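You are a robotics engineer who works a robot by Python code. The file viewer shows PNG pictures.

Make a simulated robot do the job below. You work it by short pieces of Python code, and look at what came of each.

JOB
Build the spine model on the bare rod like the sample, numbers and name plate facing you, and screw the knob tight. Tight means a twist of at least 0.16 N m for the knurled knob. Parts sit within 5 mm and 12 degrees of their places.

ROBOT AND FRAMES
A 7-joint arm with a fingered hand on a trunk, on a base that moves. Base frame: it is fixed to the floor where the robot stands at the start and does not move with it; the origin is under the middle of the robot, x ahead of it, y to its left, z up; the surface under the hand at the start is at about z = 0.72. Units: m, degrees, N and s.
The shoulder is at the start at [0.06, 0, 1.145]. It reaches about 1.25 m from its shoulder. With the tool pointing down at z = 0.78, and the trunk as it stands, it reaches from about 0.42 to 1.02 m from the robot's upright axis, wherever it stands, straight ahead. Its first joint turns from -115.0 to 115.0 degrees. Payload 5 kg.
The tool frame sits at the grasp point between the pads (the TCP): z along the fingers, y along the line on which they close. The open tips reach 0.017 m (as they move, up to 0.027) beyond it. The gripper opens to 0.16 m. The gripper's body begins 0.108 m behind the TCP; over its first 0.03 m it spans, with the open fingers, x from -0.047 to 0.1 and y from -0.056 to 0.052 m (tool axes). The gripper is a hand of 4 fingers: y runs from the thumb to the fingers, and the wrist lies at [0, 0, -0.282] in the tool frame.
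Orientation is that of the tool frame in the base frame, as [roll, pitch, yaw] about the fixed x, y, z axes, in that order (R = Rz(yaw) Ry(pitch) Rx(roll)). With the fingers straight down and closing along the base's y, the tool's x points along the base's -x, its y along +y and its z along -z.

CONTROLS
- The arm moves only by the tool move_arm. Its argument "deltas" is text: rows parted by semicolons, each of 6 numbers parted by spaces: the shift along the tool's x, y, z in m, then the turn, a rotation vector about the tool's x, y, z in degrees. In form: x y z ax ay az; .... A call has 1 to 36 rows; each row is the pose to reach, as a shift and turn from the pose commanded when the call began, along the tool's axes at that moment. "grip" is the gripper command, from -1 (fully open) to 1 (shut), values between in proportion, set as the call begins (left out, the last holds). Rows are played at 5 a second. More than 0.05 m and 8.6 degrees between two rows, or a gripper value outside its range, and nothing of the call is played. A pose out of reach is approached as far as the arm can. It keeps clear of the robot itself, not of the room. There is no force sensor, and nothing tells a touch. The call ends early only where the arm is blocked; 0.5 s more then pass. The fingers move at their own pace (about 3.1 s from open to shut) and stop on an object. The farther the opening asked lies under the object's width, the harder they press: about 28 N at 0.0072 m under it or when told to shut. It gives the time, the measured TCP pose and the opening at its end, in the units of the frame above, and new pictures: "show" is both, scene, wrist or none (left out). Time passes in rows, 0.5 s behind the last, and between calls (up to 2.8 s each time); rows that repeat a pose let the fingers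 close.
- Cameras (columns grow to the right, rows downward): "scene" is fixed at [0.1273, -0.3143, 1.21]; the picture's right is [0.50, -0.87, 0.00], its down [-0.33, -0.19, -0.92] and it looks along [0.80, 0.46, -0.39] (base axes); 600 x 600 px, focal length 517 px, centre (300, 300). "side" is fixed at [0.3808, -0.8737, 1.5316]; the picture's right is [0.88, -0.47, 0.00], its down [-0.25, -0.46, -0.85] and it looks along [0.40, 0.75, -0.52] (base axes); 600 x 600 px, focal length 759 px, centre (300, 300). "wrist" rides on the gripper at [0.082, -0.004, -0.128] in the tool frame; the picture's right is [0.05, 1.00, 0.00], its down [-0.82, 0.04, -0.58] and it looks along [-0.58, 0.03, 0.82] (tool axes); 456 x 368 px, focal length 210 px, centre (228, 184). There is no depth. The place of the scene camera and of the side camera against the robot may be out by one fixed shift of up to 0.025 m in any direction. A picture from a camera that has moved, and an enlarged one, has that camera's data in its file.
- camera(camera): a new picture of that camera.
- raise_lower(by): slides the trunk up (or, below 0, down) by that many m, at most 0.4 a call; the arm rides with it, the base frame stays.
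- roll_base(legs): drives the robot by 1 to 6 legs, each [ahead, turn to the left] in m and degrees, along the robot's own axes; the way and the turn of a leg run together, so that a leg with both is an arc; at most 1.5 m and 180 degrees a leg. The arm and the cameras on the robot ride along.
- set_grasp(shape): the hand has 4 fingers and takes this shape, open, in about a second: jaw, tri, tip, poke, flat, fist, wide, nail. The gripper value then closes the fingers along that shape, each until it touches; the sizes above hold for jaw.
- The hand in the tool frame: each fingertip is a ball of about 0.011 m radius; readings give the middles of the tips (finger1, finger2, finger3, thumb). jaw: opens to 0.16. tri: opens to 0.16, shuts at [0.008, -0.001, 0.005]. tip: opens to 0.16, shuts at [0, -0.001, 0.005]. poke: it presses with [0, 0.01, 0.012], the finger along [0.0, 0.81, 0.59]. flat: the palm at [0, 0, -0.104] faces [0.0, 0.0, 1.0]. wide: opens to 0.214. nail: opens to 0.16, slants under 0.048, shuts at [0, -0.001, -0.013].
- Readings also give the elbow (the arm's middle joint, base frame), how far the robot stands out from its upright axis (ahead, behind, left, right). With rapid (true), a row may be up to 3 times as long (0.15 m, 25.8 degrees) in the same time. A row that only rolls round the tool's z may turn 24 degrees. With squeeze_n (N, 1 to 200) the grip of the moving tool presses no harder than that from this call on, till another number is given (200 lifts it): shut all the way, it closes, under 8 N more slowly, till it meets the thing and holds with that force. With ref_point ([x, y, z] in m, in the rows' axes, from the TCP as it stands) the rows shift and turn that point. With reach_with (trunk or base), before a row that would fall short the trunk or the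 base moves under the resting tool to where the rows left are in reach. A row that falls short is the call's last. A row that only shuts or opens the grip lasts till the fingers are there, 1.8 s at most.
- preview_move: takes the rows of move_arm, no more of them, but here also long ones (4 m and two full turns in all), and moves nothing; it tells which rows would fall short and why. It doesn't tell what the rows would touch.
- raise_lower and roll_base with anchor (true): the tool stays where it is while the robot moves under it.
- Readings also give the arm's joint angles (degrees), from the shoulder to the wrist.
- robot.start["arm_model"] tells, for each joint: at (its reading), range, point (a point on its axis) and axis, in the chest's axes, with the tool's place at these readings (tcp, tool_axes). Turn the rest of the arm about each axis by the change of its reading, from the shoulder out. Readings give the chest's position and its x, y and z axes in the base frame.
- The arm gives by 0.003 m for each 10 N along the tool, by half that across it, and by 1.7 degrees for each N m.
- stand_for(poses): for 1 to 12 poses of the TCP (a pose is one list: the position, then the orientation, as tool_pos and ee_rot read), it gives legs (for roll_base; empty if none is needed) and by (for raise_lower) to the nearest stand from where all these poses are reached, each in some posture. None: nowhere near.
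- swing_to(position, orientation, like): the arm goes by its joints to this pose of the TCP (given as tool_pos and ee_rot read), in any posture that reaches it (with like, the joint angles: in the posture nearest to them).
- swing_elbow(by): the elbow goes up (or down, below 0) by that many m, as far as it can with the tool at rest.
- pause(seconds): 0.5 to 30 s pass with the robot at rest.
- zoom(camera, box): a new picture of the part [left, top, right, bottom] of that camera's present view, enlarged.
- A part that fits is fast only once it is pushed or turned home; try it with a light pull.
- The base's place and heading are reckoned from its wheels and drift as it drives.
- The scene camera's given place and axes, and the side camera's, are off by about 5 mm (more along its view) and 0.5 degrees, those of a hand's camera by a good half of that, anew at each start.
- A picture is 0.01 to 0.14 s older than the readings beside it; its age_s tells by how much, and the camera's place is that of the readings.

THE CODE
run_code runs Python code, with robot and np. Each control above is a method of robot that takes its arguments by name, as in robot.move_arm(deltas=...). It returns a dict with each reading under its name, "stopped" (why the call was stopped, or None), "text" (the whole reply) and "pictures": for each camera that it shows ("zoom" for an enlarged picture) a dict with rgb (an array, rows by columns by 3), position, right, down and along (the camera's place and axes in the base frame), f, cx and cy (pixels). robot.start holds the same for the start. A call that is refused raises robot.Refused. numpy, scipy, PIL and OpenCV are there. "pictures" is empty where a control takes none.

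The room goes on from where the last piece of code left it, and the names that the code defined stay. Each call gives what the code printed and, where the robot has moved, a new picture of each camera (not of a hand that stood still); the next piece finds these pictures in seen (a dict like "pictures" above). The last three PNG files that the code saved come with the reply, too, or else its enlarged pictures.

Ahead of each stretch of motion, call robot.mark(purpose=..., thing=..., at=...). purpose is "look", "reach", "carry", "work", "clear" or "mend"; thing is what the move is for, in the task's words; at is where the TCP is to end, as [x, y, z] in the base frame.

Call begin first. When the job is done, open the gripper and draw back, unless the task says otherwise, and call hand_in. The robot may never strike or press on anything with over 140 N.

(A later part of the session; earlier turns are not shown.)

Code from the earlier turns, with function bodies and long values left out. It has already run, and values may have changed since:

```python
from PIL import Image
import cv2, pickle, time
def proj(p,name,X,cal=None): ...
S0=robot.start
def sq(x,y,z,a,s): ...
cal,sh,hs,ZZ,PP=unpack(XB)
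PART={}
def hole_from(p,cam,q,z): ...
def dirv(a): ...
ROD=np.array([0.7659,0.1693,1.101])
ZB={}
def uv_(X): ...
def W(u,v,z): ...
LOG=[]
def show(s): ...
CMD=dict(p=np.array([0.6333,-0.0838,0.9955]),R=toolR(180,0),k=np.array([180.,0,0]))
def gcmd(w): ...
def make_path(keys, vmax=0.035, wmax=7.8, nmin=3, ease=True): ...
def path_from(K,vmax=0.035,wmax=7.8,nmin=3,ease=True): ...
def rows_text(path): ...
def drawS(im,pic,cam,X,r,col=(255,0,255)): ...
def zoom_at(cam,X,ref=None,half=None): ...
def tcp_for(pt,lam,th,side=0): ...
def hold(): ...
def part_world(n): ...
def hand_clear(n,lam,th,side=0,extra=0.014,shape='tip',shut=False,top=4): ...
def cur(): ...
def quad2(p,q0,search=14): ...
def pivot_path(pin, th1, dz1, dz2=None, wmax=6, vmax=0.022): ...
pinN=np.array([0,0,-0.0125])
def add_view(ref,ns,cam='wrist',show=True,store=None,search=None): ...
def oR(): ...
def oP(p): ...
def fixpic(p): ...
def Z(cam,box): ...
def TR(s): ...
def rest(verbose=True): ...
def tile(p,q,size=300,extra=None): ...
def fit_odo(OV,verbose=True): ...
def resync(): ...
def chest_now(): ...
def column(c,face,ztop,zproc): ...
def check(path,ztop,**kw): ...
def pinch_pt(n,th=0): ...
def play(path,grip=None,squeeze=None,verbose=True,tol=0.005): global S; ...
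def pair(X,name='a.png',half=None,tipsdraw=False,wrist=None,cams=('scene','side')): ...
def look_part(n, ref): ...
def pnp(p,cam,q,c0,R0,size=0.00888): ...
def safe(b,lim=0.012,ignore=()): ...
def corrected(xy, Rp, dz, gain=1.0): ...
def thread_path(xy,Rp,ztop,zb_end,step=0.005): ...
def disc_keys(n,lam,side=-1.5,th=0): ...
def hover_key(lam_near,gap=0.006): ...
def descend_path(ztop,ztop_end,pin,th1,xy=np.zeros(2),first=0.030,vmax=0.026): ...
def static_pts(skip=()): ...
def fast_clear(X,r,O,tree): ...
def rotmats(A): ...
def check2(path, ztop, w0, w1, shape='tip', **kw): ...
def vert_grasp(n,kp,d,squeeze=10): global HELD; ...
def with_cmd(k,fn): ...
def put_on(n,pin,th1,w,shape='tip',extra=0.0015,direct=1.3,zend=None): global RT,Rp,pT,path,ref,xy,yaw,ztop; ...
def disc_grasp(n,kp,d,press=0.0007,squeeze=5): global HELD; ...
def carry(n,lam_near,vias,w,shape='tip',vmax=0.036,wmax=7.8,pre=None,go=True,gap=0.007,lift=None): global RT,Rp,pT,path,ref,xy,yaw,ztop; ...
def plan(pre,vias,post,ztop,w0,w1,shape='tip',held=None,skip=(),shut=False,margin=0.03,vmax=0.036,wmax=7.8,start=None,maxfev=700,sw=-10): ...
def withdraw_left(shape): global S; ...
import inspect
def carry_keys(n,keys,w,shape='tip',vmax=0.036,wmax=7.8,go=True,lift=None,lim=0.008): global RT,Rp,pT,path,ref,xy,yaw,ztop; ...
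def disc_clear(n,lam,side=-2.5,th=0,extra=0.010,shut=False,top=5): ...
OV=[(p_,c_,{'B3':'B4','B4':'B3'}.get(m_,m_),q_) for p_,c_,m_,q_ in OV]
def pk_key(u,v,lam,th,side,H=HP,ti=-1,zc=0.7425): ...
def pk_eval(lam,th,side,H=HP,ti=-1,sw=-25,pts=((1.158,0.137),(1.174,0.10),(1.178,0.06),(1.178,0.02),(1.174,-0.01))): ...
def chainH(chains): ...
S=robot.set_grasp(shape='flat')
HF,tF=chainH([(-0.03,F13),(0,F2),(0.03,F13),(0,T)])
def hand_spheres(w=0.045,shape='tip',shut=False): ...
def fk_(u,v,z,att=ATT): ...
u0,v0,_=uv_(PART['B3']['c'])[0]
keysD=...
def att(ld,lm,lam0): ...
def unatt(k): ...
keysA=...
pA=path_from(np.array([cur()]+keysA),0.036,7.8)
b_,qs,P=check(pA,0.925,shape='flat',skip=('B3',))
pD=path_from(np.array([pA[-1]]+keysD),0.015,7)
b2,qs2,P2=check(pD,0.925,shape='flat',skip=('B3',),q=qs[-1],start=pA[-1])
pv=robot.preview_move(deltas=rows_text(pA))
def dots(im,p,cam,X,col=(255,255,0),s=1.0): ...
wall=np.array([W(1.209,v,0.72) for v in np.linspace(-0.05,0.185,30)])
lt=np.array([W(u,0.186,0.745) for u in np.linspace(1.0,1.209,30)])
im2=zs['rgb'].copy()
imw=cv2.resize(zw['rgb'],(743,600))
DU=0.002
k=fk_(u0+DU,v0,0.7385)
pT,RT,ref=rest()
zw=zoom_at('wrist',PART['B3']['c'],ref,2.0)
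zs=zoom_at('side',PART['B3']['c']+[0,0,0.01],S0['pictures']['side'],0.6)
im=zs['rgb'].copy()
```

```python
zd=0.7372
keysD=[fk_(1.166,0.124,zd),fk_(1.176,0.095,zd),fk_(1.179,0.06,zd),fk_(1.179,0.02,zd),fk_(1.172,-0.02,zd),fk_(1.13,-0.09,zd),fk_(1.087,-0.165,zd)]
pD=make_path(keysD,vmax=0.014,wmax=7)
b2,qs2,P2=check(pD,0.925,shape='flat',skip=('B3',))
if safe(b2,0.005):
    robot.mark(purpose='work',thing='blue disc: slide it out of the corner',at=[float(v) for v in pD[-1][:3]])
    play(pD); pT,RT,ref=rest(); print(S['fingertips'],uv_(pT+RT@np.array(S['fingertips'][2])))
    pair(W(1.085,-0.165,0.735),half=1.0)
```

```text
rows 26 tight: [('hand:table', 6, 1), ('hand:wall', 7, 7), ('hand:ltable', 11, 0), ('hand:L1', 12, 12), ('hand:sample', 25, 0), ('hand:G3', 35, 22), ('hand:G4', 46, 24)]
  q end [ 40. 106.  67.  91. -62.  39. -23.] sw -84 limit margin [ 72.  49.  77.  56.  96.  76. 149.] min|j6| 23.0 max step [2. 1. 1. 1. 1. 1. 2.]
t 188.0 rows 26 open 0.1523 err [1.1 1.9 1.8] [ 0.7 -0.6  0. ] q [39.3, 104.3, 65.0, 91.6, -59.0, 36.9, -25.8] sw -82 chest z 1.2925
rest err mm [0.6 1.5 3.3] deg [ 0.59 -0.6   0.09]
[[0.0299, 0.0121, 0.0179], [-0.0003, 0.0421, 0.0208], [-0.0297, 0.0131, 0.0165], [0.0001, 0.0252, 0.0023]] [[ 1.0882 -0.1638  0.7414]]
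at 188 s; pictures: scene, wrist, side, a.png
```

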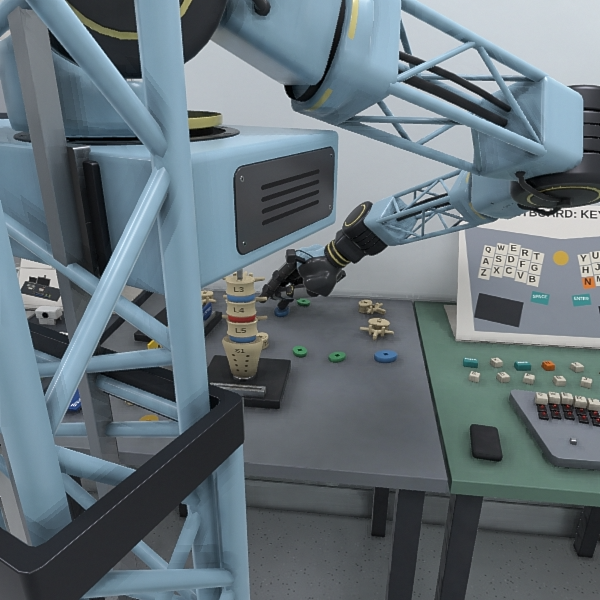

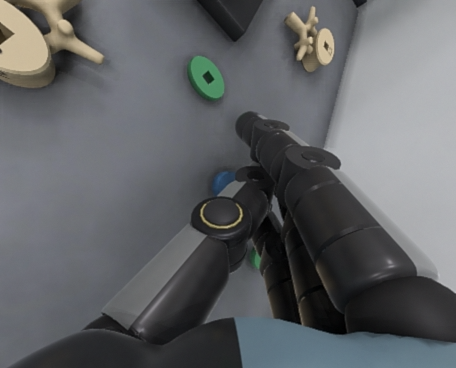

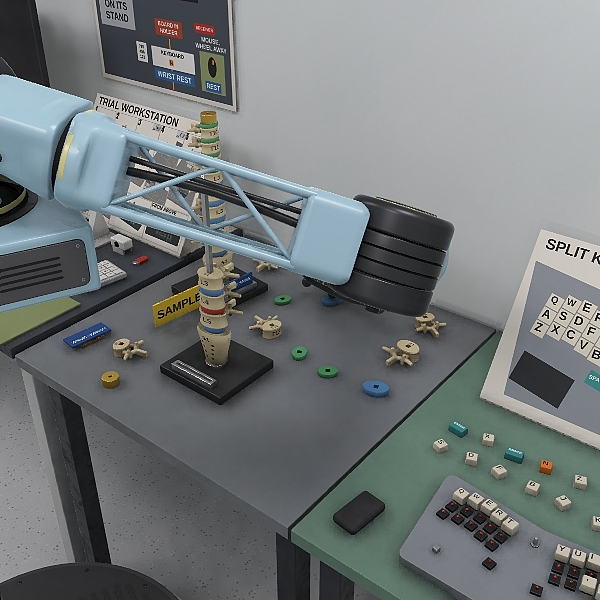

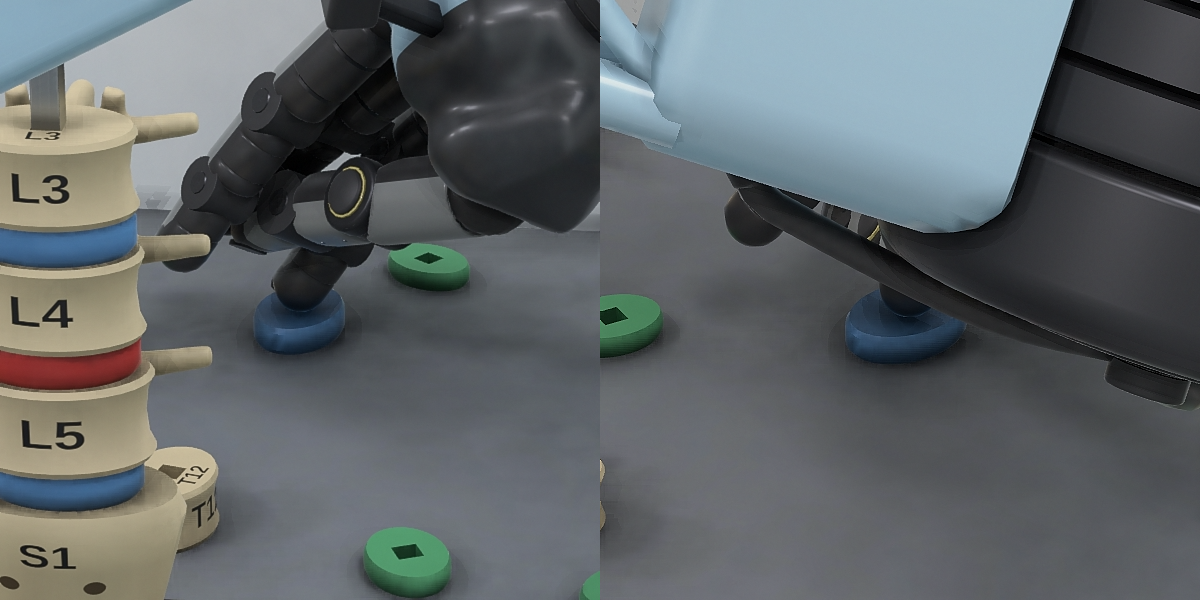

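```python
n='B3'; PART[n]['c']=W(1.0865,-0.164,0.7305)
c0=cur()
for lamg,mid in ((191,att(285,18,168)),(11,att(310,20,80))):
    kp,kh=disc_keys(n,lamg,-2.5)
    k1=c0+[0,0,0.02,0,0,0]; k2=np.r_[W(1.075,-0.175,0.83),mid]
    p1=path_from(np.array([c0,k1,k2]),0.03,7.5); b_,qs,P=check(p1,0.925,shape='flat',skip=(n,))
    p2=path_from(np.array([k2,kh]),0.02,6); b_,qs,P=check(p2,0.925,shape='nail',w=0.044,skip=(n,),q=qs[-1],start=k2)
    print(disc_clear(n,lamg),disc_clear(n,lamg,shut=True))
    khov=np.r_[ROD[:2],1.12,113,0,-2.5]
    p3=path_from(np.array([kh,kh+[0,0,0.04,0,0,0],np.r_[0.93,0.22,1.05,(lamg+113)/2,0,-2.5],khov+[0,0,0.02,0,0,0],khov]),0.03,7); b_,qs,P=check(p3,0.925,shape='nail',w=0.03,skip=(n,),q=qs[-1],start=kh)
    p4=with_cmd(khov,lambda: pivot_path(pinN,34.5,0.06,0.185)); b_,qs,P=check(p4,0.80,shape='nail',w=0.03,skip=(n,),q=qs[-1],start=khov); print('----')
```

```text
rows 8 tight: [('hand:table', 12, 0), ('hand:G3', 43, 0), ('hand:G4', 49, 0), ('hand:wall', 75, 7), ('hand:sbase', 86, 0), ('hand:L2', 88, 0), ('hand:T12', 88, 0)]
  q end [ 25.  84.  60.  95. -70.  47. -20.] sw -64 limit margin [ 73.  51.  82.  52.  94.  68. 146.] min|j6| 37.0 max step [3. 5. 1. 2. 3. 3. 2.]
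rows 7 tight: [('hand:table', 21, 6), ('hand:wall', 29, 0), ('hand:L1', 38, 6), ('hand:sbase', 39, 6), ('hand:G4', 47, 6), ('hand:G3', 52, 6), ('hand:sample', 100, 6)]
  q end [ 13.  86.  52.  88. -82.  50. -30.] sw -58 limit margin [ 87.  69.  87.  52.  82.  65. 142.] min|j6| 47.0 max step [3. 0. 2. 2. 2. 1. 2.]
[('table', -1), ('L1', 30), ('sbase', 34), ('G3', 36), ('G4', 42)] [('table', -8), ('G3', 23), ('sbase', 35), ('G4', 41), ('L1', 50)]
rows 22 tight: [('hand:rod', 16, 17), ('hand:table', 27, 0), ('hand:L1', 41, 0), ('hand:sbase', 41, 0), ('hand:G4', 50, 0), ('hand:wall', 56, 0), ('hand:G3', 57, 0)]
  q end [ 44.  30.  80. 143. -49.  41.  52.] sw -30 limit margin [ 65.  47.  62.   4.  82.  60. 120.] min|j6| 41.0 max step [4. 4. 4. 3. 3. 2. 6.]
rows 15 tight: [('hand:rod', 8, 3), ('arm:rod', 109, 14), ('hand:stack', 129, 14), ('hand:sample', 137, 5), ('arm:sample', 173, 14), ('hand:sbase', 181, 14), ('hand:T12', 182, 14)]
  q end [-10.  53.  40. 138. -85.  65. 102.] sw -32 limit margin [68. 45. 67.  4. 79. 49. 70.] min|j6| 41.0 max step [9. 3. 5. 1. 4. 6. 7.]
----
rows 16 tight: [('hand:table', 12, 0), ('hand:wall', 40, 15), ('hand:G3', 43, 0), ('hand:G4', 49, 0), ('hand:sbase', 86, 0), ('hand:L2', 88, 0), ('hand:T12', 88, 0)]
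  q end [ 15.  76.  47.  87. -42.  46.  50.] sw -47 limit margin [ 73.  51.  82.  45. 101.  69. 122.] min|j6| 24.0 max step [ 3.  6.  3.  3.  3.  4. 10.]
rows 14 tight: [('hand:wall', 3, 0), ('hand:table', 21, 13), ('hand:T11', 46, 11), ('hand:G3', 48, 11), ('hand:G4', 50, 13), ('hand:L2', 65, 13), ('hand:sbase', 79, 11)]
  q end [-16.  70.  11.  87. -29.  27. 126.] sw -11 limit margin [ 96.  79. 100.  53. 121.  69.  46.] min|j6| 22.0 max step [3. 2. 4. 2. 2. 4. 7.]
[('table', -1), ('wall', 12), ('G3', 41), ('G4', 43), ('T11', 46)] [('table', -8), ('wall', 12), ('G4', 41), ('G3', 41), ('T11', 61)]
rows 22 tight: [('hand:wall', 12, 0), ('hand:rod', 12, 17), ('hand:table', 27, 0), ('hand:T11', 51, 0), ('hand:G3', 52, 0), ('hand:G4', 53, 0), ('hand:L2', 67, 0)]
  q end [ 32.  16.  63. 143. -29.  31.  31.] sw -14 limit margin [ 76.  32.  80.   4. 128.  80.  46.] min|j6| 27.0 max step [6. 3. 6. 3. 4. 1. 9.]
rows 15 tight: [('hand:rod', 8, 3), ('arm:rod', 117, 14), ('hand:stack', 129, 14), ('hand:sample', 137, 5), ('arm:sample', 175, 14), ('hand:sbase', 181, 14), ('hand:T12', 182, 14)]
  q end [-20.  48.  29. 138. -82.  55. 101.] sw -22 limit margin [80. 34. 84.  4. 82. 58. 71.] min|j6| 31.0 max step [ 9.  3.  6.  1.  8.  6. 10.]
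----
at 188 s; pictures: none, as the robot has not moved
```

```python
k1=c0+[0,0,0.02,0,0,0]; k2=np.r_[W(1.07,-0.175,0.83),att(285,16,166)]
p1=path_from(np.array([c0,k1,k2]),0.03,7.5); b_,qs,P=check(p1,0.925,shape='flat',skip=(n,))
b3,_,_=check(p1[-1:],0.925,shape='tip',w=0.16,skip=(n,),q=qs[-1],start=p1[-1])
if safe(b_,0.01) and safe(b3,0.015):
    robot.mark(purpose='reach',thing='blue disc',at=[float(v) for v in PART[n]['c']])
    play(p1); S=robot.set_grasp(shape='nail'); LOG.append(S); pT,RT,ref=rest()
    V2=[]; add_view(ref,[n,'G3','G4','L1'],store=V2,search=60)
    for p_,c_,m_,q_ in V2:
        c,a_=hole_from(fixpic(p_),'wrist',q_,PART[m_]['c'][2]); print(m_,((c-PART[m_]['c'])*1000).round(1),round((a_-PART[m_]['a']+45)%90-45,1))
```

```text
rows 8 tight: [('hand:table', 12, 0), ('hand:G3', 43, 0), ('hand:G4', 49, 0), ('hand:wall', 80, 6), ('hand:sbase', 86, 0), ('hand:L2', 88, 0), ('hand:T12', 88, 0)]
  q end [ 24.  82.  59.  96. -71.  46. -16.] sw -62 limit margin [ 73.  51.  82.  51.  93.  69. 146.] min|j6| 37.0 max step [3. 5. 2. 2. 3. 3. 2.]
rows 1 tight: [('hand:wall', 30, 0), ('hand:table', 71, 0), ('hand:L2', 108, 0), ('hand:G1', 109, 0), ('hand:T12', 119, 0), ('hand:G4', 131, 0), ('hand:G3', 132, 0)]
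  q end [ 24.  82.  59.  96. -71.  46. -16.] sw -62 limit margin [ 88.  73.  88.  51.  93.  69. 156.] min|j6| 46.0 max step [0. 0. 0. 0. 0. 0. 0.]
t 190.1 rows 8 open 0.1523 err [ 2.7  0.7 -0.4] [ 0.   0.  -0.1] q [23.9, 82.0, 58.7, 95.4, -70.6, 46.2, -16.4] sw -61 chest z 1.2908
rest err mm [ 0.1 -1.1 -0.1] deg [-0.11  0.02 -0.14]
B3 shift px [-25.3  -9. ] shape 0.8 True | G3 shift px [ 2.  -3.7] shape 0.4 True | G4 shift px [-0.6 -1.1] shape 0.4 True | L1 shift px [ 1.4 -0.3] shape 0.3 True | 
B3 [-3.2 -4.4  0. ] 0.7
G3 [-0.4  0.4  0. ] 0.0
G4 [-0.3 -0.1  0. ] -0.0
L1 [0.  0.3 0. ] -0.3
at 191 s; pictures: scene, wrist, side, t.png
```

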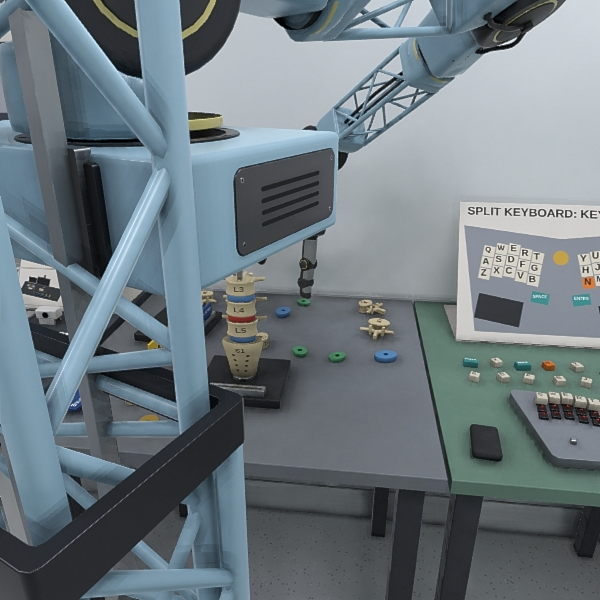

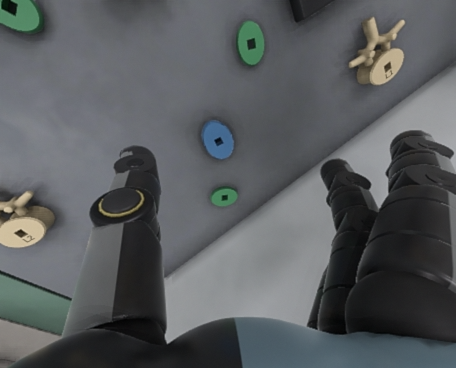

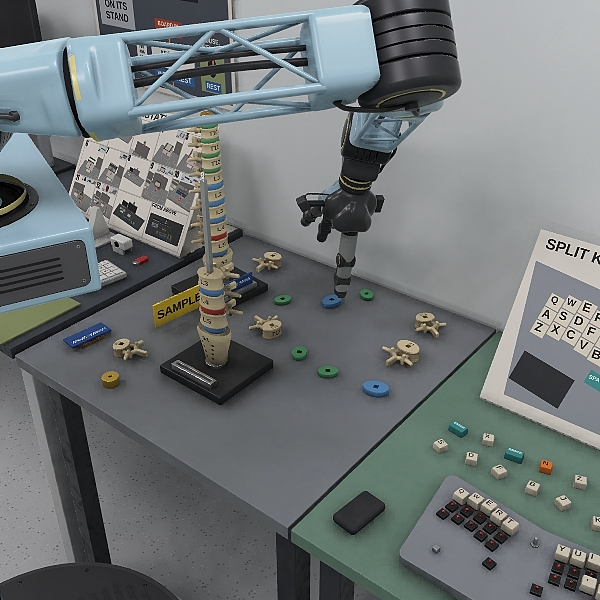

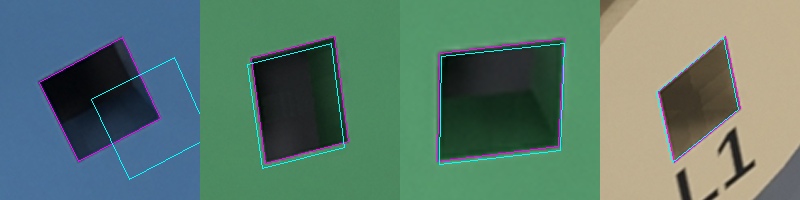

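```python
PART[n]['c']=PART[n]['c']+[-0.0030,-0.0046,0]; PART[n]['a']+=0.7
OV=[o for o in OV if o[2]!=n]
lam=PART[n]['a']+90; kp,kh=disc_keys(n,lam,-2.5)
p2=make_path([kh+[0,0,0.02,-4,0,0],kh],vmax=0.012,wmax=3.6)
b_,qs,P=check2(p2,0.925,0.16,0.044,shape='nail',skip=(n,))
if safe(b_,0.012):
    play(p2,grip=gcmd(0.044),squeeze=5); pT,RT,ref=rest(); print(S['fingertips'])
    d=look_part(n,ref)
    if abs(S['opening']-0.044)<0.004 and np.linalg.norm(d)<0.005:
        ref=disc_grasp(n,kp,d); print(S['opening'])
```

```text
rows 12 tight: [('hand:table', 2, 11), ('hand:wall', 30, 0), ('hand:sbase', 33, 11), ('hand:L1', 43, 11), ('hand:G3', 43, 11), ('hand:G4', 49, 11)]
  q end [ 13.  85.  51.  89. -81.  50. -31.] sw -57 margin [ 88.  70.  88.  51.  83.  65. 141.] max step [2. 1. 1. 1. 1. 1. 2.]
NOT SAFE [('hand:table', (np.float64(0.0021103462312814913), 11))]
at 191 s; pictures: none, as the robot has not moved
```

```python
p2=make_path([kh+[0,0,0.03,-4,0,0],kh+[0,0,0.012,0,0,0]],vmax=0.012,wmax=3.6)
b_,qs,P=check2(p2,0.925,0.16,0.044,shape='nail',skip=(n,))
if safe(b_,0.012):
    play(p2,grip=gcmd(0.044),squeeze=5); pT,RT,ref=rest(); print(S['fingertips'])
    d=look_part(n,ref)
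    if abs(S['opening']-0.044)<0.004 and np.linalg.norm(d)<0.005:
        ref=disc_grasp(n,kp,d); print(S['opening'])
```

```text
rows 11 tight: [('hand:table', 14, 10), ('hand:wall', 30, 0), ('hand:sbase', 40, 10), ('hand:G3', 47, 10), ('hand:L1', 50, 10), ('hand:G4', 52, 10)]
  q end [ 13.  84.  52.  90. -81.  50. -31.] sw -57 margin [ 88.  71.  88.  51.  83.  64. 141.] max step [2. 1. 1. 1. 2. 1. 3.]
t 193.7 rows 11 open 0.0471 err [0.2 1.7 0.2] [ 0.1  0.1 -0. ] q [13.1, 84.2, 51.8, 89.5, -80.5, 49.9, -31.0] sw -56 chest z 1.29
rest err mm [-1.   0.9  0.6] deg [0.1  0.04 0.06]
[[0.0299, 0.1237, -0.0151], [-0.0003, 0.032, -0.0113], [-0.0298, 0.1227, -0.0122], [0.0003, -0.0382, -0.0109]]
look B3 shift mm [ 0.1  0.  -0. ] yaw diff -0.1 pnp z -0.9 fit 0.18
t 195.3 rows 6 open 0.0431 err [-0.  -0.6  1.8] [-0.2 -0.  -0. ] q [11.9, 88.1, 50.4, 86.2, -83.0, 48.7, -30.8] sw -57 chest z 1.2999
t 196.8 rows 1 open 0.0304 err [ 0.3 -0.2  1.4] [ 0.  -0.1 -0. ] q [12.0, 88.2, 50.5, 86.2, -82.9, 48.6, -31.0] sw -57 chest z 1.2998
rest err mm [0.4 0.7 3. ] deg [-0.15 -0.19 -0.07]
[[0.03, 0.1136, -0.0063], [-0.0001, 0.0241, -0.012], [-0.0306, 0.1137, -0.0055], [0.0004, -0.0289, -0.0147]]
expected [ -0.    0.1 -13. ]
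in hand t mm [  0.7   -0.59 -11.78] px [3.  5.2] turned by [-0.4  0.4 -0.3] fit 0.11
0.0304
at 197 s; pictures: scene, wrist, side, 514_zoom.png, 518_zoom.png
```

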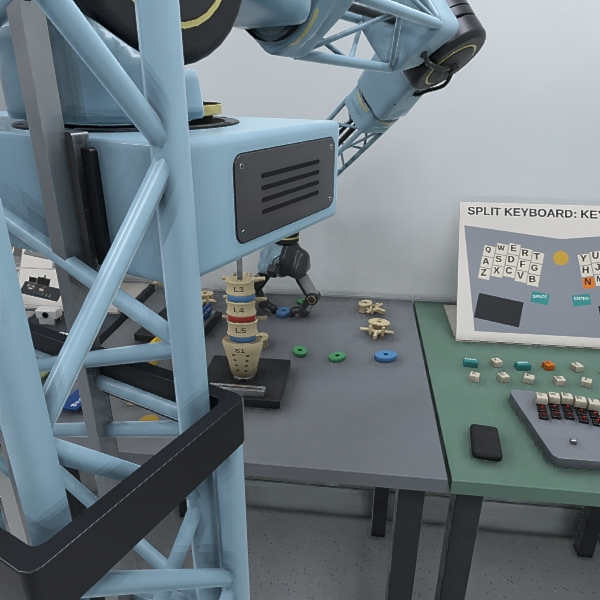

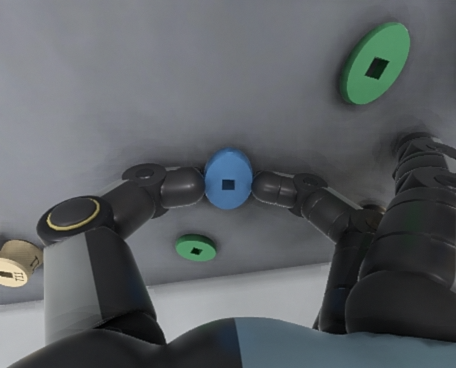

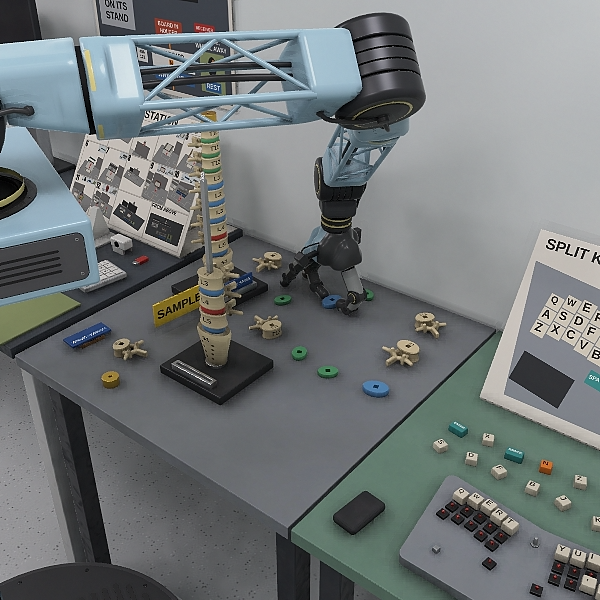

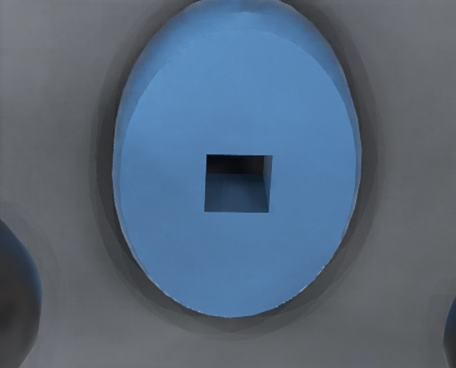

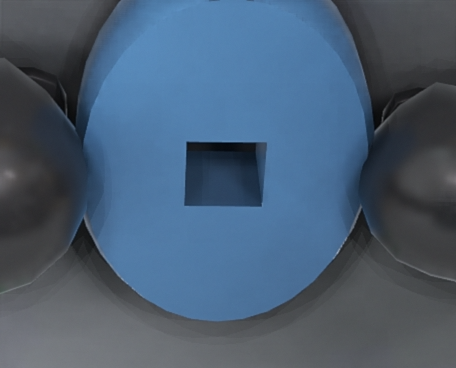

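```python
kh=hover_key(113,0.007); c0=cur(); print(kh)
keys=[c0+[-0.002,0,0.045,-2,0,0],np.r_[0.985,0.235,0.93,165,0,-2.5],np.r_[0.85,0.19,1.105,128,0,-2.5],kh+[0.004,0.001,0.018,0,0,0],kh]
robot.mark(purpose='carry',thing='blue disc to the rod',at=[float(v) for v in kh[:3]])
print(carry_keys(n,keys,0.03,shape='nail',vmax=0.03,wmax=7,lift=[0.003,0.009]))
```

```text
[  0.7661   0.1681   1.1079 112.767    0.4196  -2.0944]
rows 23 tight: [('hand:table', -7, 0), ('part:table', -1, 0), ('part:rod', 1, 22), ('hand:rod', 14, 19), ('hand:G3', 18, 0), ('hand:sbase', 31, 0)]
  q end [ 40.  32.  76. 143. -54.  40.  56.] sw -32 margin [ 69.  49.  68.   4.  81.  64. 116.] max step [2. 4. 2. 4. 3. 2. 6.]
t 201.9 rows 23 open 0.0292 err [-0.6 -0.6 -0.9] [0.1 0.3 0.2] q [40.3, 31.9, 76.2, 142.8, -53.8, 40.2, 55.7] sw -32 chest z 1.2994
rest err mm [-1.1 -0.1 -0.2] deg [0.09 0.36 0.26]
in hand t mm [  0.43  -0.33 -10.78] px [5.1 2. ] turned by [-2.1 -0.6  0. ] fit 0.01
side -0.04 wrist -0.74 rod 0.75 (5.54) -> offset mm [-0.65 -1.88] top z 1.1191 | by readings [-0.45 -0.72] 1.1184 | yaw 0.2 up [-1.8 -0.4]
True
at 202 s; pictures: scene, wrist, side, t.png
```

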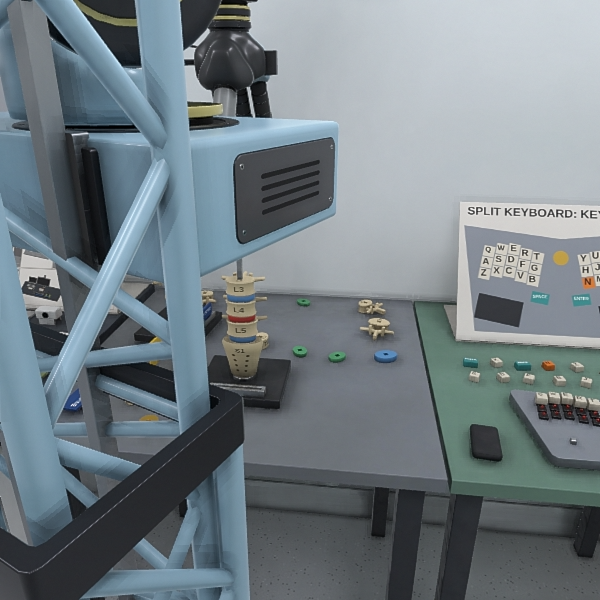

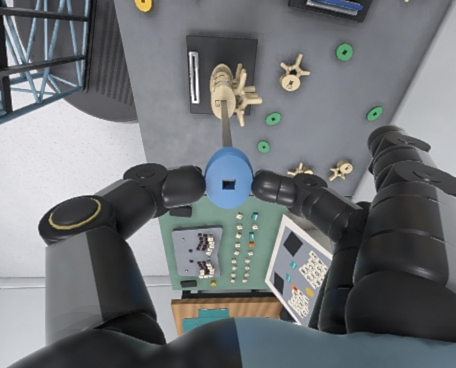

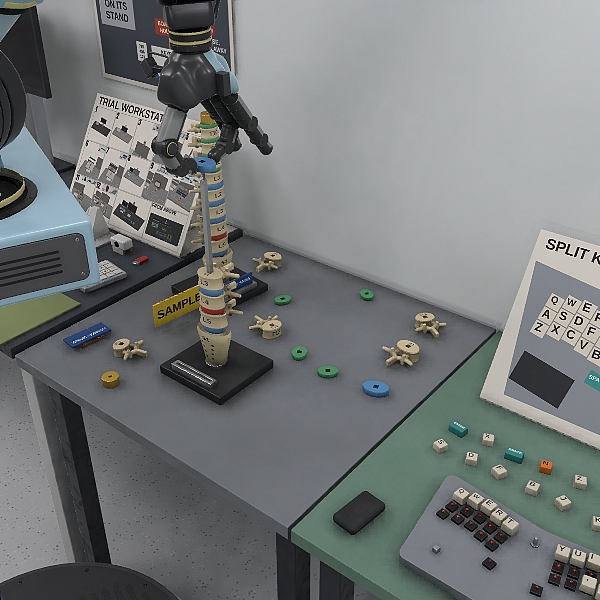

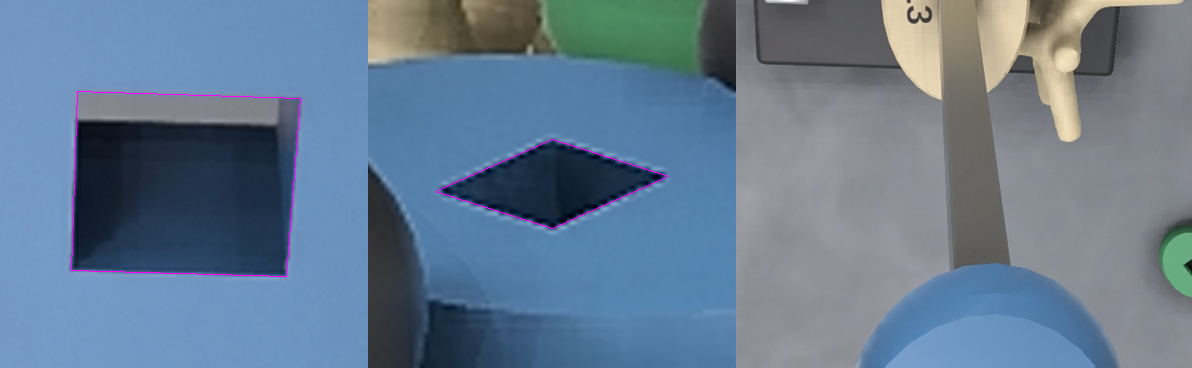

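```python
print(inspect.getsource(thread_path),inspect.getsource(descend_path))
robot.mark(purpose='carry',thing='blue disc down the rod',at=[float(ROD[0]),float(ROD[1]),float(ZB[n]+0.005)])
print(put_on(n,pinN,34.5,0.03,shape='nail',extra=0.005))
pT,RT,ref=rest(); print(S['opening'],S['fingertips'])
pair(np.r_[ROD[:2],ZB[n]+0.005],half=0.6,name='b.png')
```

```text
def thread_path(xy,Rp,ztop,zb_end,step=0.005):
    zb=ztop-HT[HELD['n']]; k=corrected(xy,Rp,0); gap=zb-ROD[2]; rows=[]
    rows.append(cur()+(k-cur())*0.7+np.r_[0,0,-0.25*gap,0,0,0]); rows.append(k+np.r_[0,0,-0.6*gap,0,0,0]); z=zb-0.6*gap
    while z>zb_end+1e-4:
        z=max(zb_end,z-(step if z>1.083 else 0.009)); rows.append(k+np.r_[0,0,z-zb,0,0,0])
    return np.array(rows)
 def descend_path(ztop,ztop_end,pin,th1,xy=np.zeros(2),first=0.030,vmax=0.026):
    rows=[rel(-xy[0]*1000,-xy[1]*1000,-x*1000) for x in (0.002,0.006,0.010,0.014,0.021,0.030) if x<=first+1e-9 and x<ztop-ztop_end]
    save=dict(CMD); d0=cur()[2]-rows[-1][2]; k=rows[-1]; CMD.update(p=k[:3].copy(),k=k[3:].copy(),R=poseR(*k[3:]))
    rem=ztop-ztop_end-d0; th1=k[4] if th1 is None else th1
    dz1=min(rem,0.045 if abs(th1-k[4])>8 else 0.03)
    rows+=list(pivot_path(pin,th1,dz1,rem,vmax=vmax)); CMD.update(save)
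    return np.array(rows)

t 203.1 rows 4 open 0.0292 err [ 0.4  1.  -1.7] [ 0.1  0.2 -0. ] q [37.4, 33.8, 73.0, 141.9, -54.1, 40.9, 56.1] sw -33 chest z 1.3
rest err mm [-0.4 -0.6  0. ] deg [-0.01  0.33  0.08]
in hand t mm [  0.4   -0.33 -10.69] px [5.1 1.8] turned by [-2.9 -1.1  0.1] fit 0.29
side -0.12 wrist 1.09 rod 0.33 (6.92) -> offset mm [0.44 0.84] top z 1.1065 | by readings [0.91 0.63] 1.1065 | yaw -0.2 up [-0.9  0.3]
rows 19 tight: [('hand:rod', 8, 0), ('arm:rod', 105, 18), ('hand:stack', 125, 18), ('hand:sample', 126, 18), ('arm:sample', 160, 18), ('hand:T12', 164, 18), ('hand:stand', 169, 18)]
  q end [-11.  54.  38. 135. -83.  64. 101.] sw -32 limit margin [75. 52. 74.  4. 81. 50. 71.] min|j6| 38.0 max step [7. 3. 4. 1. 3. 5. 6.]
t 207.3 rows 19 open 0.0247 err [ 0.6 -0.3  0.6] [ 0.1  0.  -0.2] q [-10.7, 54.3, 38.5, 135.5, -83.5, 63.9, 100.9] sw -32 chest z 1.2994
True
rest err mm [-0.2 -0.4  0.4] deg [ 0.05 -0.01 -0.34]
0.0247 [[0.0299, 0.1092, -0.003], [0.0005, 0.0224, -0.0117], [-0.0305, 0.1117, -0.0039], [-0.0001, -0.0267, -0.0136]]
at 207 s; pictures: scene, wrist, side, t.png, b.png
```

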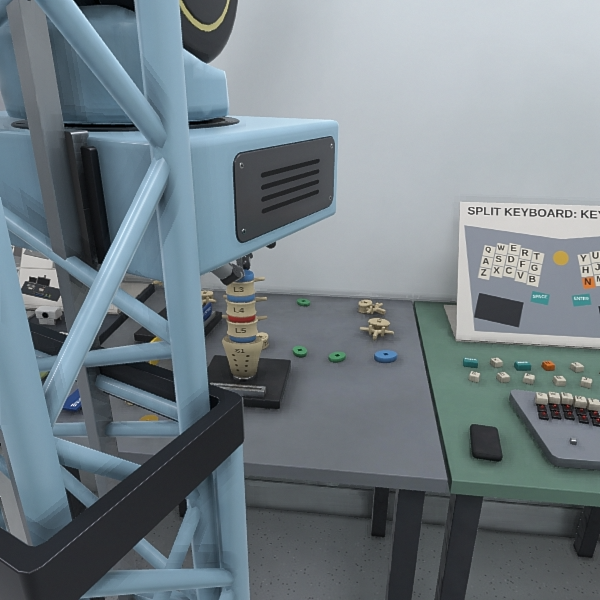

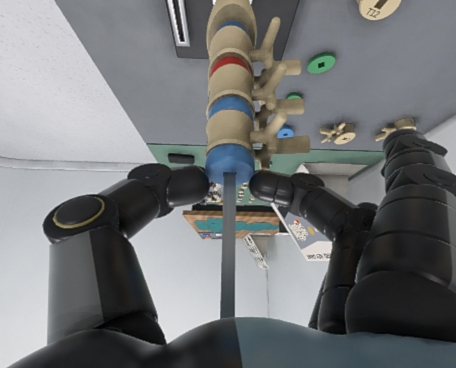

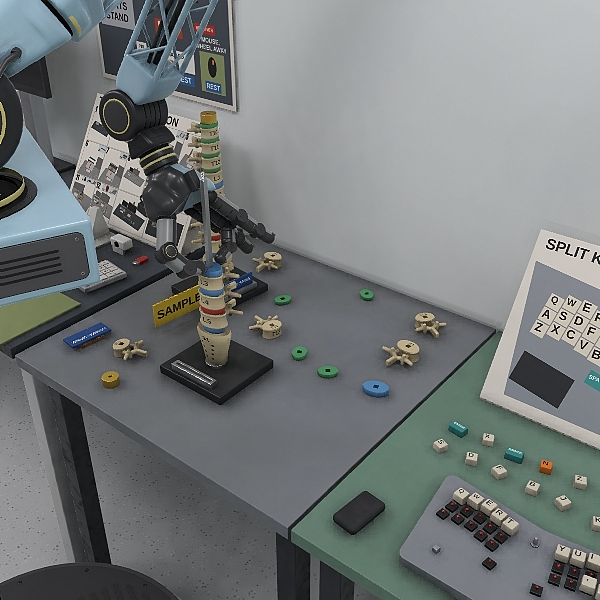

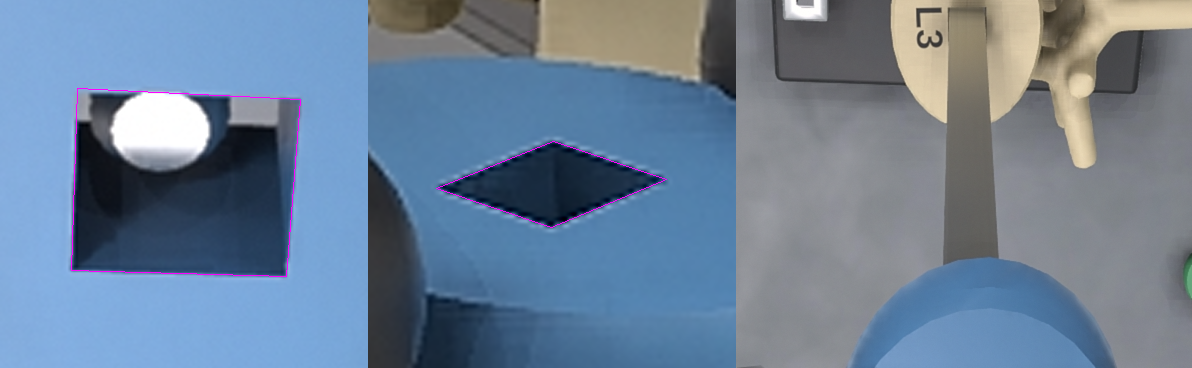

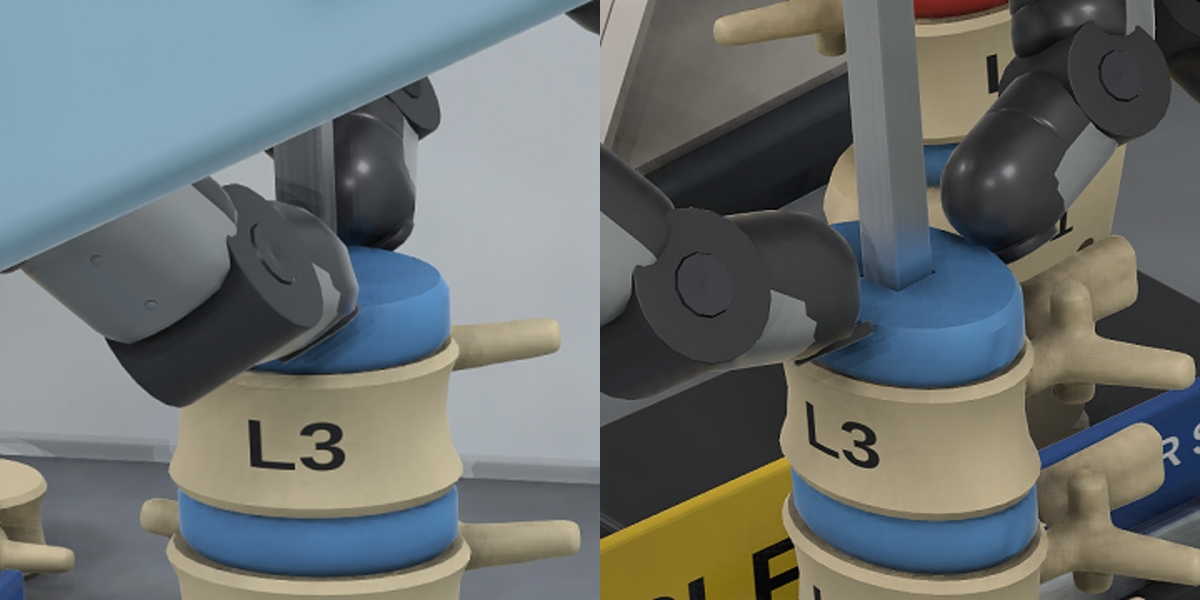

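```python
robot.mark(purpose='clear',thing='blue disc',at=[float(v) for v in CMD['p']+dirv(113)*0.05+[0,0,0.045]])
play(hold(),grip=gcmd(0.046))
withdraw_left('tip'); show(S)
n='L2'; zt=ZB[n]; lam=PART[n]['a']+180
for th in (0,5,10,15): print(th,hand_clear(n,lam,th,-2.5),hand_clear(n,lam,th,-2.5,shut=True))
th=5; kp=tcp_for(pinch_pt(n,th),lam,th,-2.5); kh=kp+[0,0,0.032,0,0,0]; c0=cur(); print(c0,kh)
vias=[np.r_[0.80,0.245,1.12,120,20,-2.5],np.r_[0.95,0.16,1.03,160,10,-2.5]]
path=plan([],vias,[kh+[0,0,0.03,0,0,0],kh],zt,0.16,0.059,skip=(n,))
b_,qs,P=check2(path,zt,0.16,0.059,skip=(n,)); print(path.round(3))
```

```text
t 209.0 rows 1 open 0.0473 err [-0.   0.9 -0.2] [ 0.2  0.  -0.2] q [-10.7, 54.4, 38.4, 135.5, -83.5, 63.9, 100.9] sw -32 chest z 1.2992
t 210.5 rows 5 open 0.0473 err [ 2.9  0.4 -1.5] [-0.1 -0.2  0.1] q [-10.1, 49.4, 45.6, 135.3, -75.7, 63.5, 97.0] sw -33 chest z 1.2997
t 211.4 pos [0.7502, 0.2106, 0.9763] rot [179.6, 30.7, 112.7] open 0.16 stopped None
 q [-10.1, 49.3, 45.6, 135.4, -75.6, 63.5, 97.1] elbow [0.8036, 0.1048, 1.6025] chest [0.3568, 0.0032, 1.2997] base [0.3556, 0.0026, 0.2]
 tips [[0.0302, 0.1218, -0.0123], [0.0004, 0.0903, 0.0068], [-0.0298, 0.1248, -0.0145], [0.0004, -0.0902, 0.0044]]
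0 [('table', 22), ('T11', 48), ('G4', 75), ('rboard', 83)] [('table', 15), ('T11', 48), ('rboard', 83), ('B4', 85)]
5 [('table', 22), ('T11', 48), ('G4', 77), ('B4', 83)] [('table', 13), ('T11', 48), ('B4', 83), ('rboard', 85)]
10 [('table', 22), ('T11', 48), ('G4', 80), ('B4', 81)] [('table', 10), ('T11', 48), ('B4', 81), ('rboard', 86)]
15 [('table', 20), ('T11', 48), ('B4', 79), ('G4', 82)] [('table', 7), ('T11', 48), ('B4', 79), ('G2', 87)]
[  0.7494   0.2087   0.977  112.5454  30.5     -0.2634] [  1.091    0.0441   0.773  192.8817   5.      -2.5   ]
vias [[0.818, 0.249, 1.003, 105.522, 26.368], [1.004, 0.134, 0.907, 156.423, 12.538]] cost 33.1
rows 19 tight: [('hand:rod', 27, 4), ('hand:stack', 31, 5), ('hand:table', 34, 18), ('hand:sample', 45, 4), ('hand:T11', 58, 18), ('hand:rboard', 89, 18)]
  q end [ 29.  75.  41.  97. -79.  36. -45.] sw -43 margin [82. 66. 99. 12. 70. 51. 75.] max step [ 4.  4.  1.  5.  5.  4. 15.]
[[  0.759   0.217   0.982 110.858  29.965  -0.657]
 [  0.778   0.233   0.992 108.018  28.828  -1.502]
 [  0.807   0.248   1.002 105.733  27.087  -2.4  ]
 [  0.84    0.247   1.    106.742  24.886  -2.5  ]
 [  0.871   0.235   0.992 111.773  22.746  -2.5  ]
 [  0.898   0.22    0.98  118.648  20.786  -2.5  ]
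 [  0.921   0.204   0.967 125.786  19.083  -2.5  ]
 [  0.942   0.188   0.954 132.957  17.518  -2.5  ]
 [  0.961   0.171   0.94  140.141  16.017  -2.5  ]
 [  0.98    0.155   0.926 147.327  14.526  -2.5  ]
 [  0.999   0.138   0.911 154.501  12.978  -2.5  ]
 [  1.019   0.121   0.896 161.66   11.361  -2.5  ]
 [  1.036   0.104   0.882 168.838   9.832  -2.5  ]
 [  1.053   0.086   0.868 176.026   8.352  -2.5  ]
 [  1.07    0.068   0.852 183.221   6.903  -2.5  ]
 [  1.085   0.051   0.829 190.159   5.531  -2.5  ]
 [  1.091   0.044   0.802 192.882   5.     -2.5  ]
 [  1.091   0.044   0.783 192.882   5.     -2.5  ]
 [  1.091   0.044   0.773 192.882   5.     -2.5  ]]
at 211 s; pictures: scene, wrist, side
```

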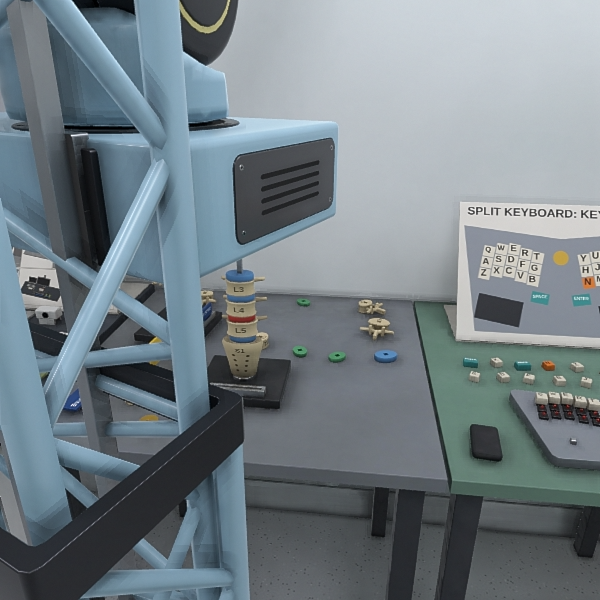

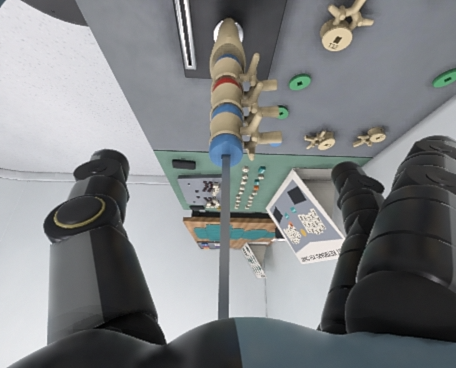

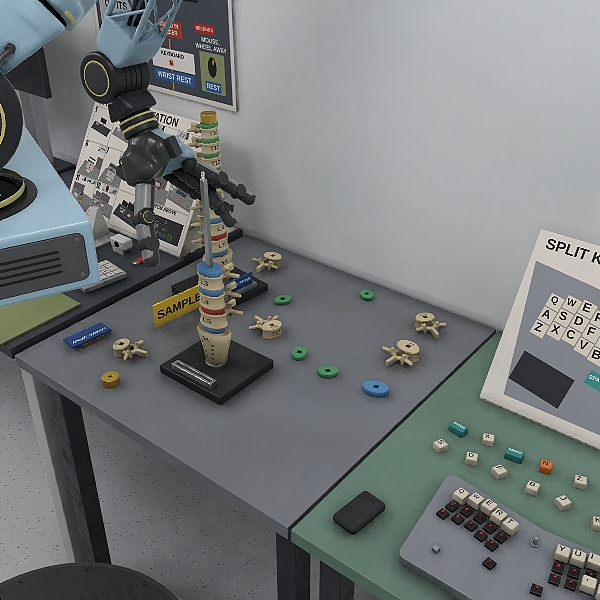

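```python
th=11; kp=tcp_for(pinch_pt(n,th),lam,th,-2.5); kh=kp+[0,0,0.032,0,0,0]
keys=[np.r_[0.818,0.249,1.003,110,27,-2.5],np.r_[1.004,0.134,0.907,158,16,-2.5],kh+[0,0,0.03,-2,0,0],kh]
path=make_path(keys,vmax=0.034,wmax=7)
b_,qs,P=check2(path,zt,0.16,0.059,skip=(n,))
if safe(b_,0.02):
    robot.mark(purpose='reach',thing='vertebra L2',at=[float(v) for v in kp[:3]])
    play(path,grip=gcmd(0.059),squeeze=10); pT,RT,ref=rest(); d=look_part(n,ref)
    if np.linalg.norm(d)<0.005:
        ok,ref=vert_grasp(n,kp,d); print(ok,S['opening'])
```

```text
rows 19 tight: [('hand:rod', 23, 4), ('hand:stack', 33, 5), ('hand:table', 34, 18), ('hand:sample', 51, 3), ('hand:T11', 58, 18), ('hand:rboard', 90, 18)]
  q end [ 24.  71.  33. 102. -87.  24. -33.] sw -34 margin [87. 66. 99. 12. 63. 51. 75.] max step [ 3.  4.  2.  4.  5.  4. 15.]
t 215.7 rows 19 open 0.0585 err [ 2.7 -1.8  0.8] [-0.2 -0.1 -0.1] q [24.1, 70.7, 32.6, 101.4, -86.7, 23.4, -33.1] sw -33 chest z 1.2998
rest err mm [ 1.1 -1.8 -0.1] deg [-0.21 -0.2  -0.15]
look L2 shift mm [-2.1  1.5 -0. ] yaw diff 0.0 pnp z -0.3 fit 0.20
t 217.0 rows 5 open 0.0585 err [-0.2 -0.9  0.1] [-0.2 -0.1 -0.1] q [23.1, 73.5, 31.3, 99.8, -90.8, 22.6, -29.5] sw -33 chest z 1.2979
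t 218.5 rows 1 open 0.0431 err [-0.1 -0.9 -0. ] [-0.2 -0.1 -0.1] q [23.1, 73.5, 31.3, 99.8, -90.9, 22.6, -29.5] sw -33 chest z 1.2979
rest err mm [-0.4 -1.4  0.2] deg [-0.23 -0.17 -0.21]
[[0.0295, 0.1143, -0.0056], [-0.0005, 0.031, 0.0057], [-0.0306, 0.1129, -0.0061], [0.0004, -0.0346, 0.0041]]
expected [-1.4 -0.2 -2.1]
in hand t mm [-1.85  0.85 -2.26] px [ 13.  -23.6] turned by [-0.4 -0.7 -0.8] fit 0.07
True 0.0431
at 218 s; pictures: scene, wrist, side, 542_zoom.png, 546_zoom.png
```

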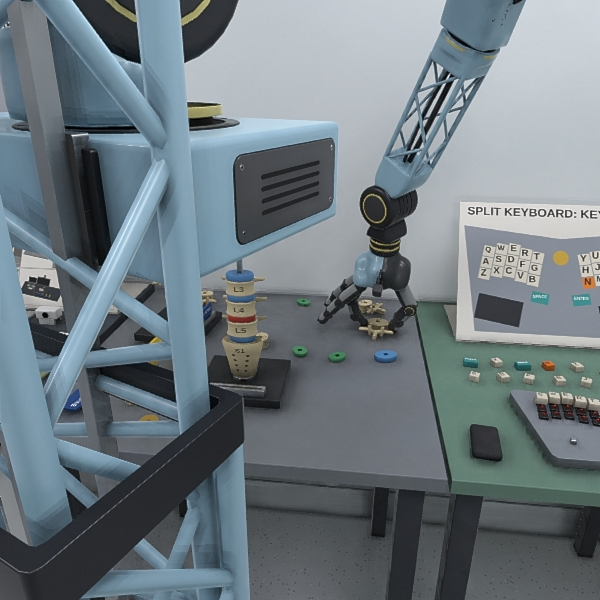

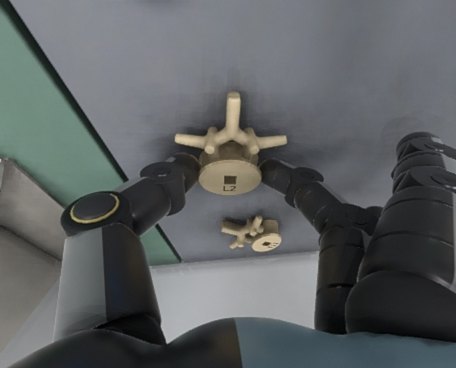

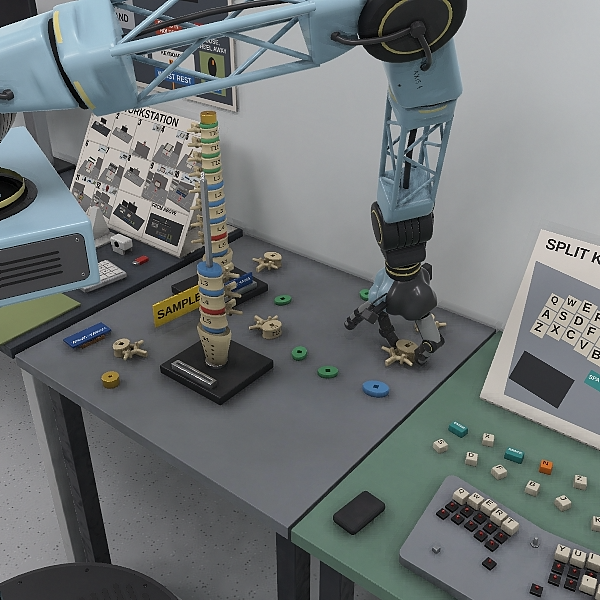

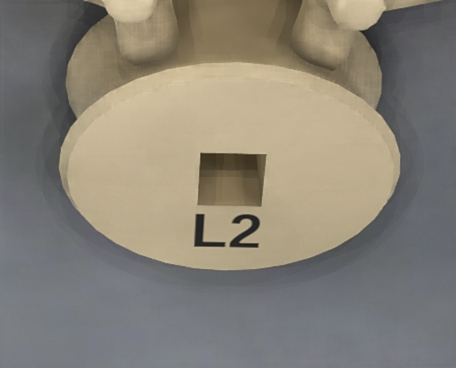

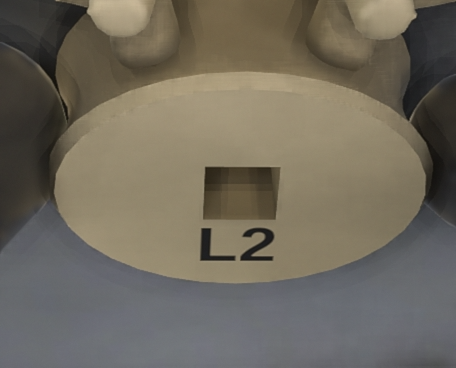

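```python
kh=hover_key(23,0.007); c0=cur(); print(kh)
keys=[c0+[-0.002,0,0.04,-4,0,0],np.r_[1.0,0.085,0.95,130,11,-2.5],np.r_[0.86,0.145,1.125,58,11,-2.5],kh+[0.004,0.0,0.018,3,0,0],kh]
robot.mark(purpose='carry',thing='vertebra L2 to the rod',at=[float(v) for v in kh[:3]])
print(carry_keys(n,keys,0.043))
```

```text
[ 0.7658  0.1697  1.13   22.3347 10.2777 -2.2841]
rows 25 tight: [('part:rod', 1, 24), ('part:table', 7, 0), ('hand:table', 10, 0), ('hand:rod', 23, 24), ('part:B4', 49, 0), ('part:T11', 50, 0)]
  q end [ 13.  18.  44. 135. -18.  45. 113.] sw -13 margin [ 88.  34. 101.  12.  73.  65.  59.] max step [ 1.  4.  1.  3.  5.  2. 10.]
t 224.7 rows 25 open 0.0427 err [2.3 2.2 0.3] [0.2 0.3 0. ] q [12.4, 18.1, 43.3, 134.1, -18.4, 44.8, 112.6] sw -13 chest z 1.2983
rest err mm [1.6 2.7 0.2] deg [ 0.31  0.23 -0.05]
in hand t mm [-2.39  0.95 -1.56] px [ 13.5 -23.1] turned by [-0.6 -0.1 -0.2] fit 0.04
side -0.78 wrist -1.04 rod -0.15 (1.20) -> offset mm [1.51 1.83] top z 1.1332 | by readings [1.27 1.87] 1.1323 | yaw 0.2 up [0.1 0.3]
True
at 225 s; pictures: scene, wrist, side, t.png
```

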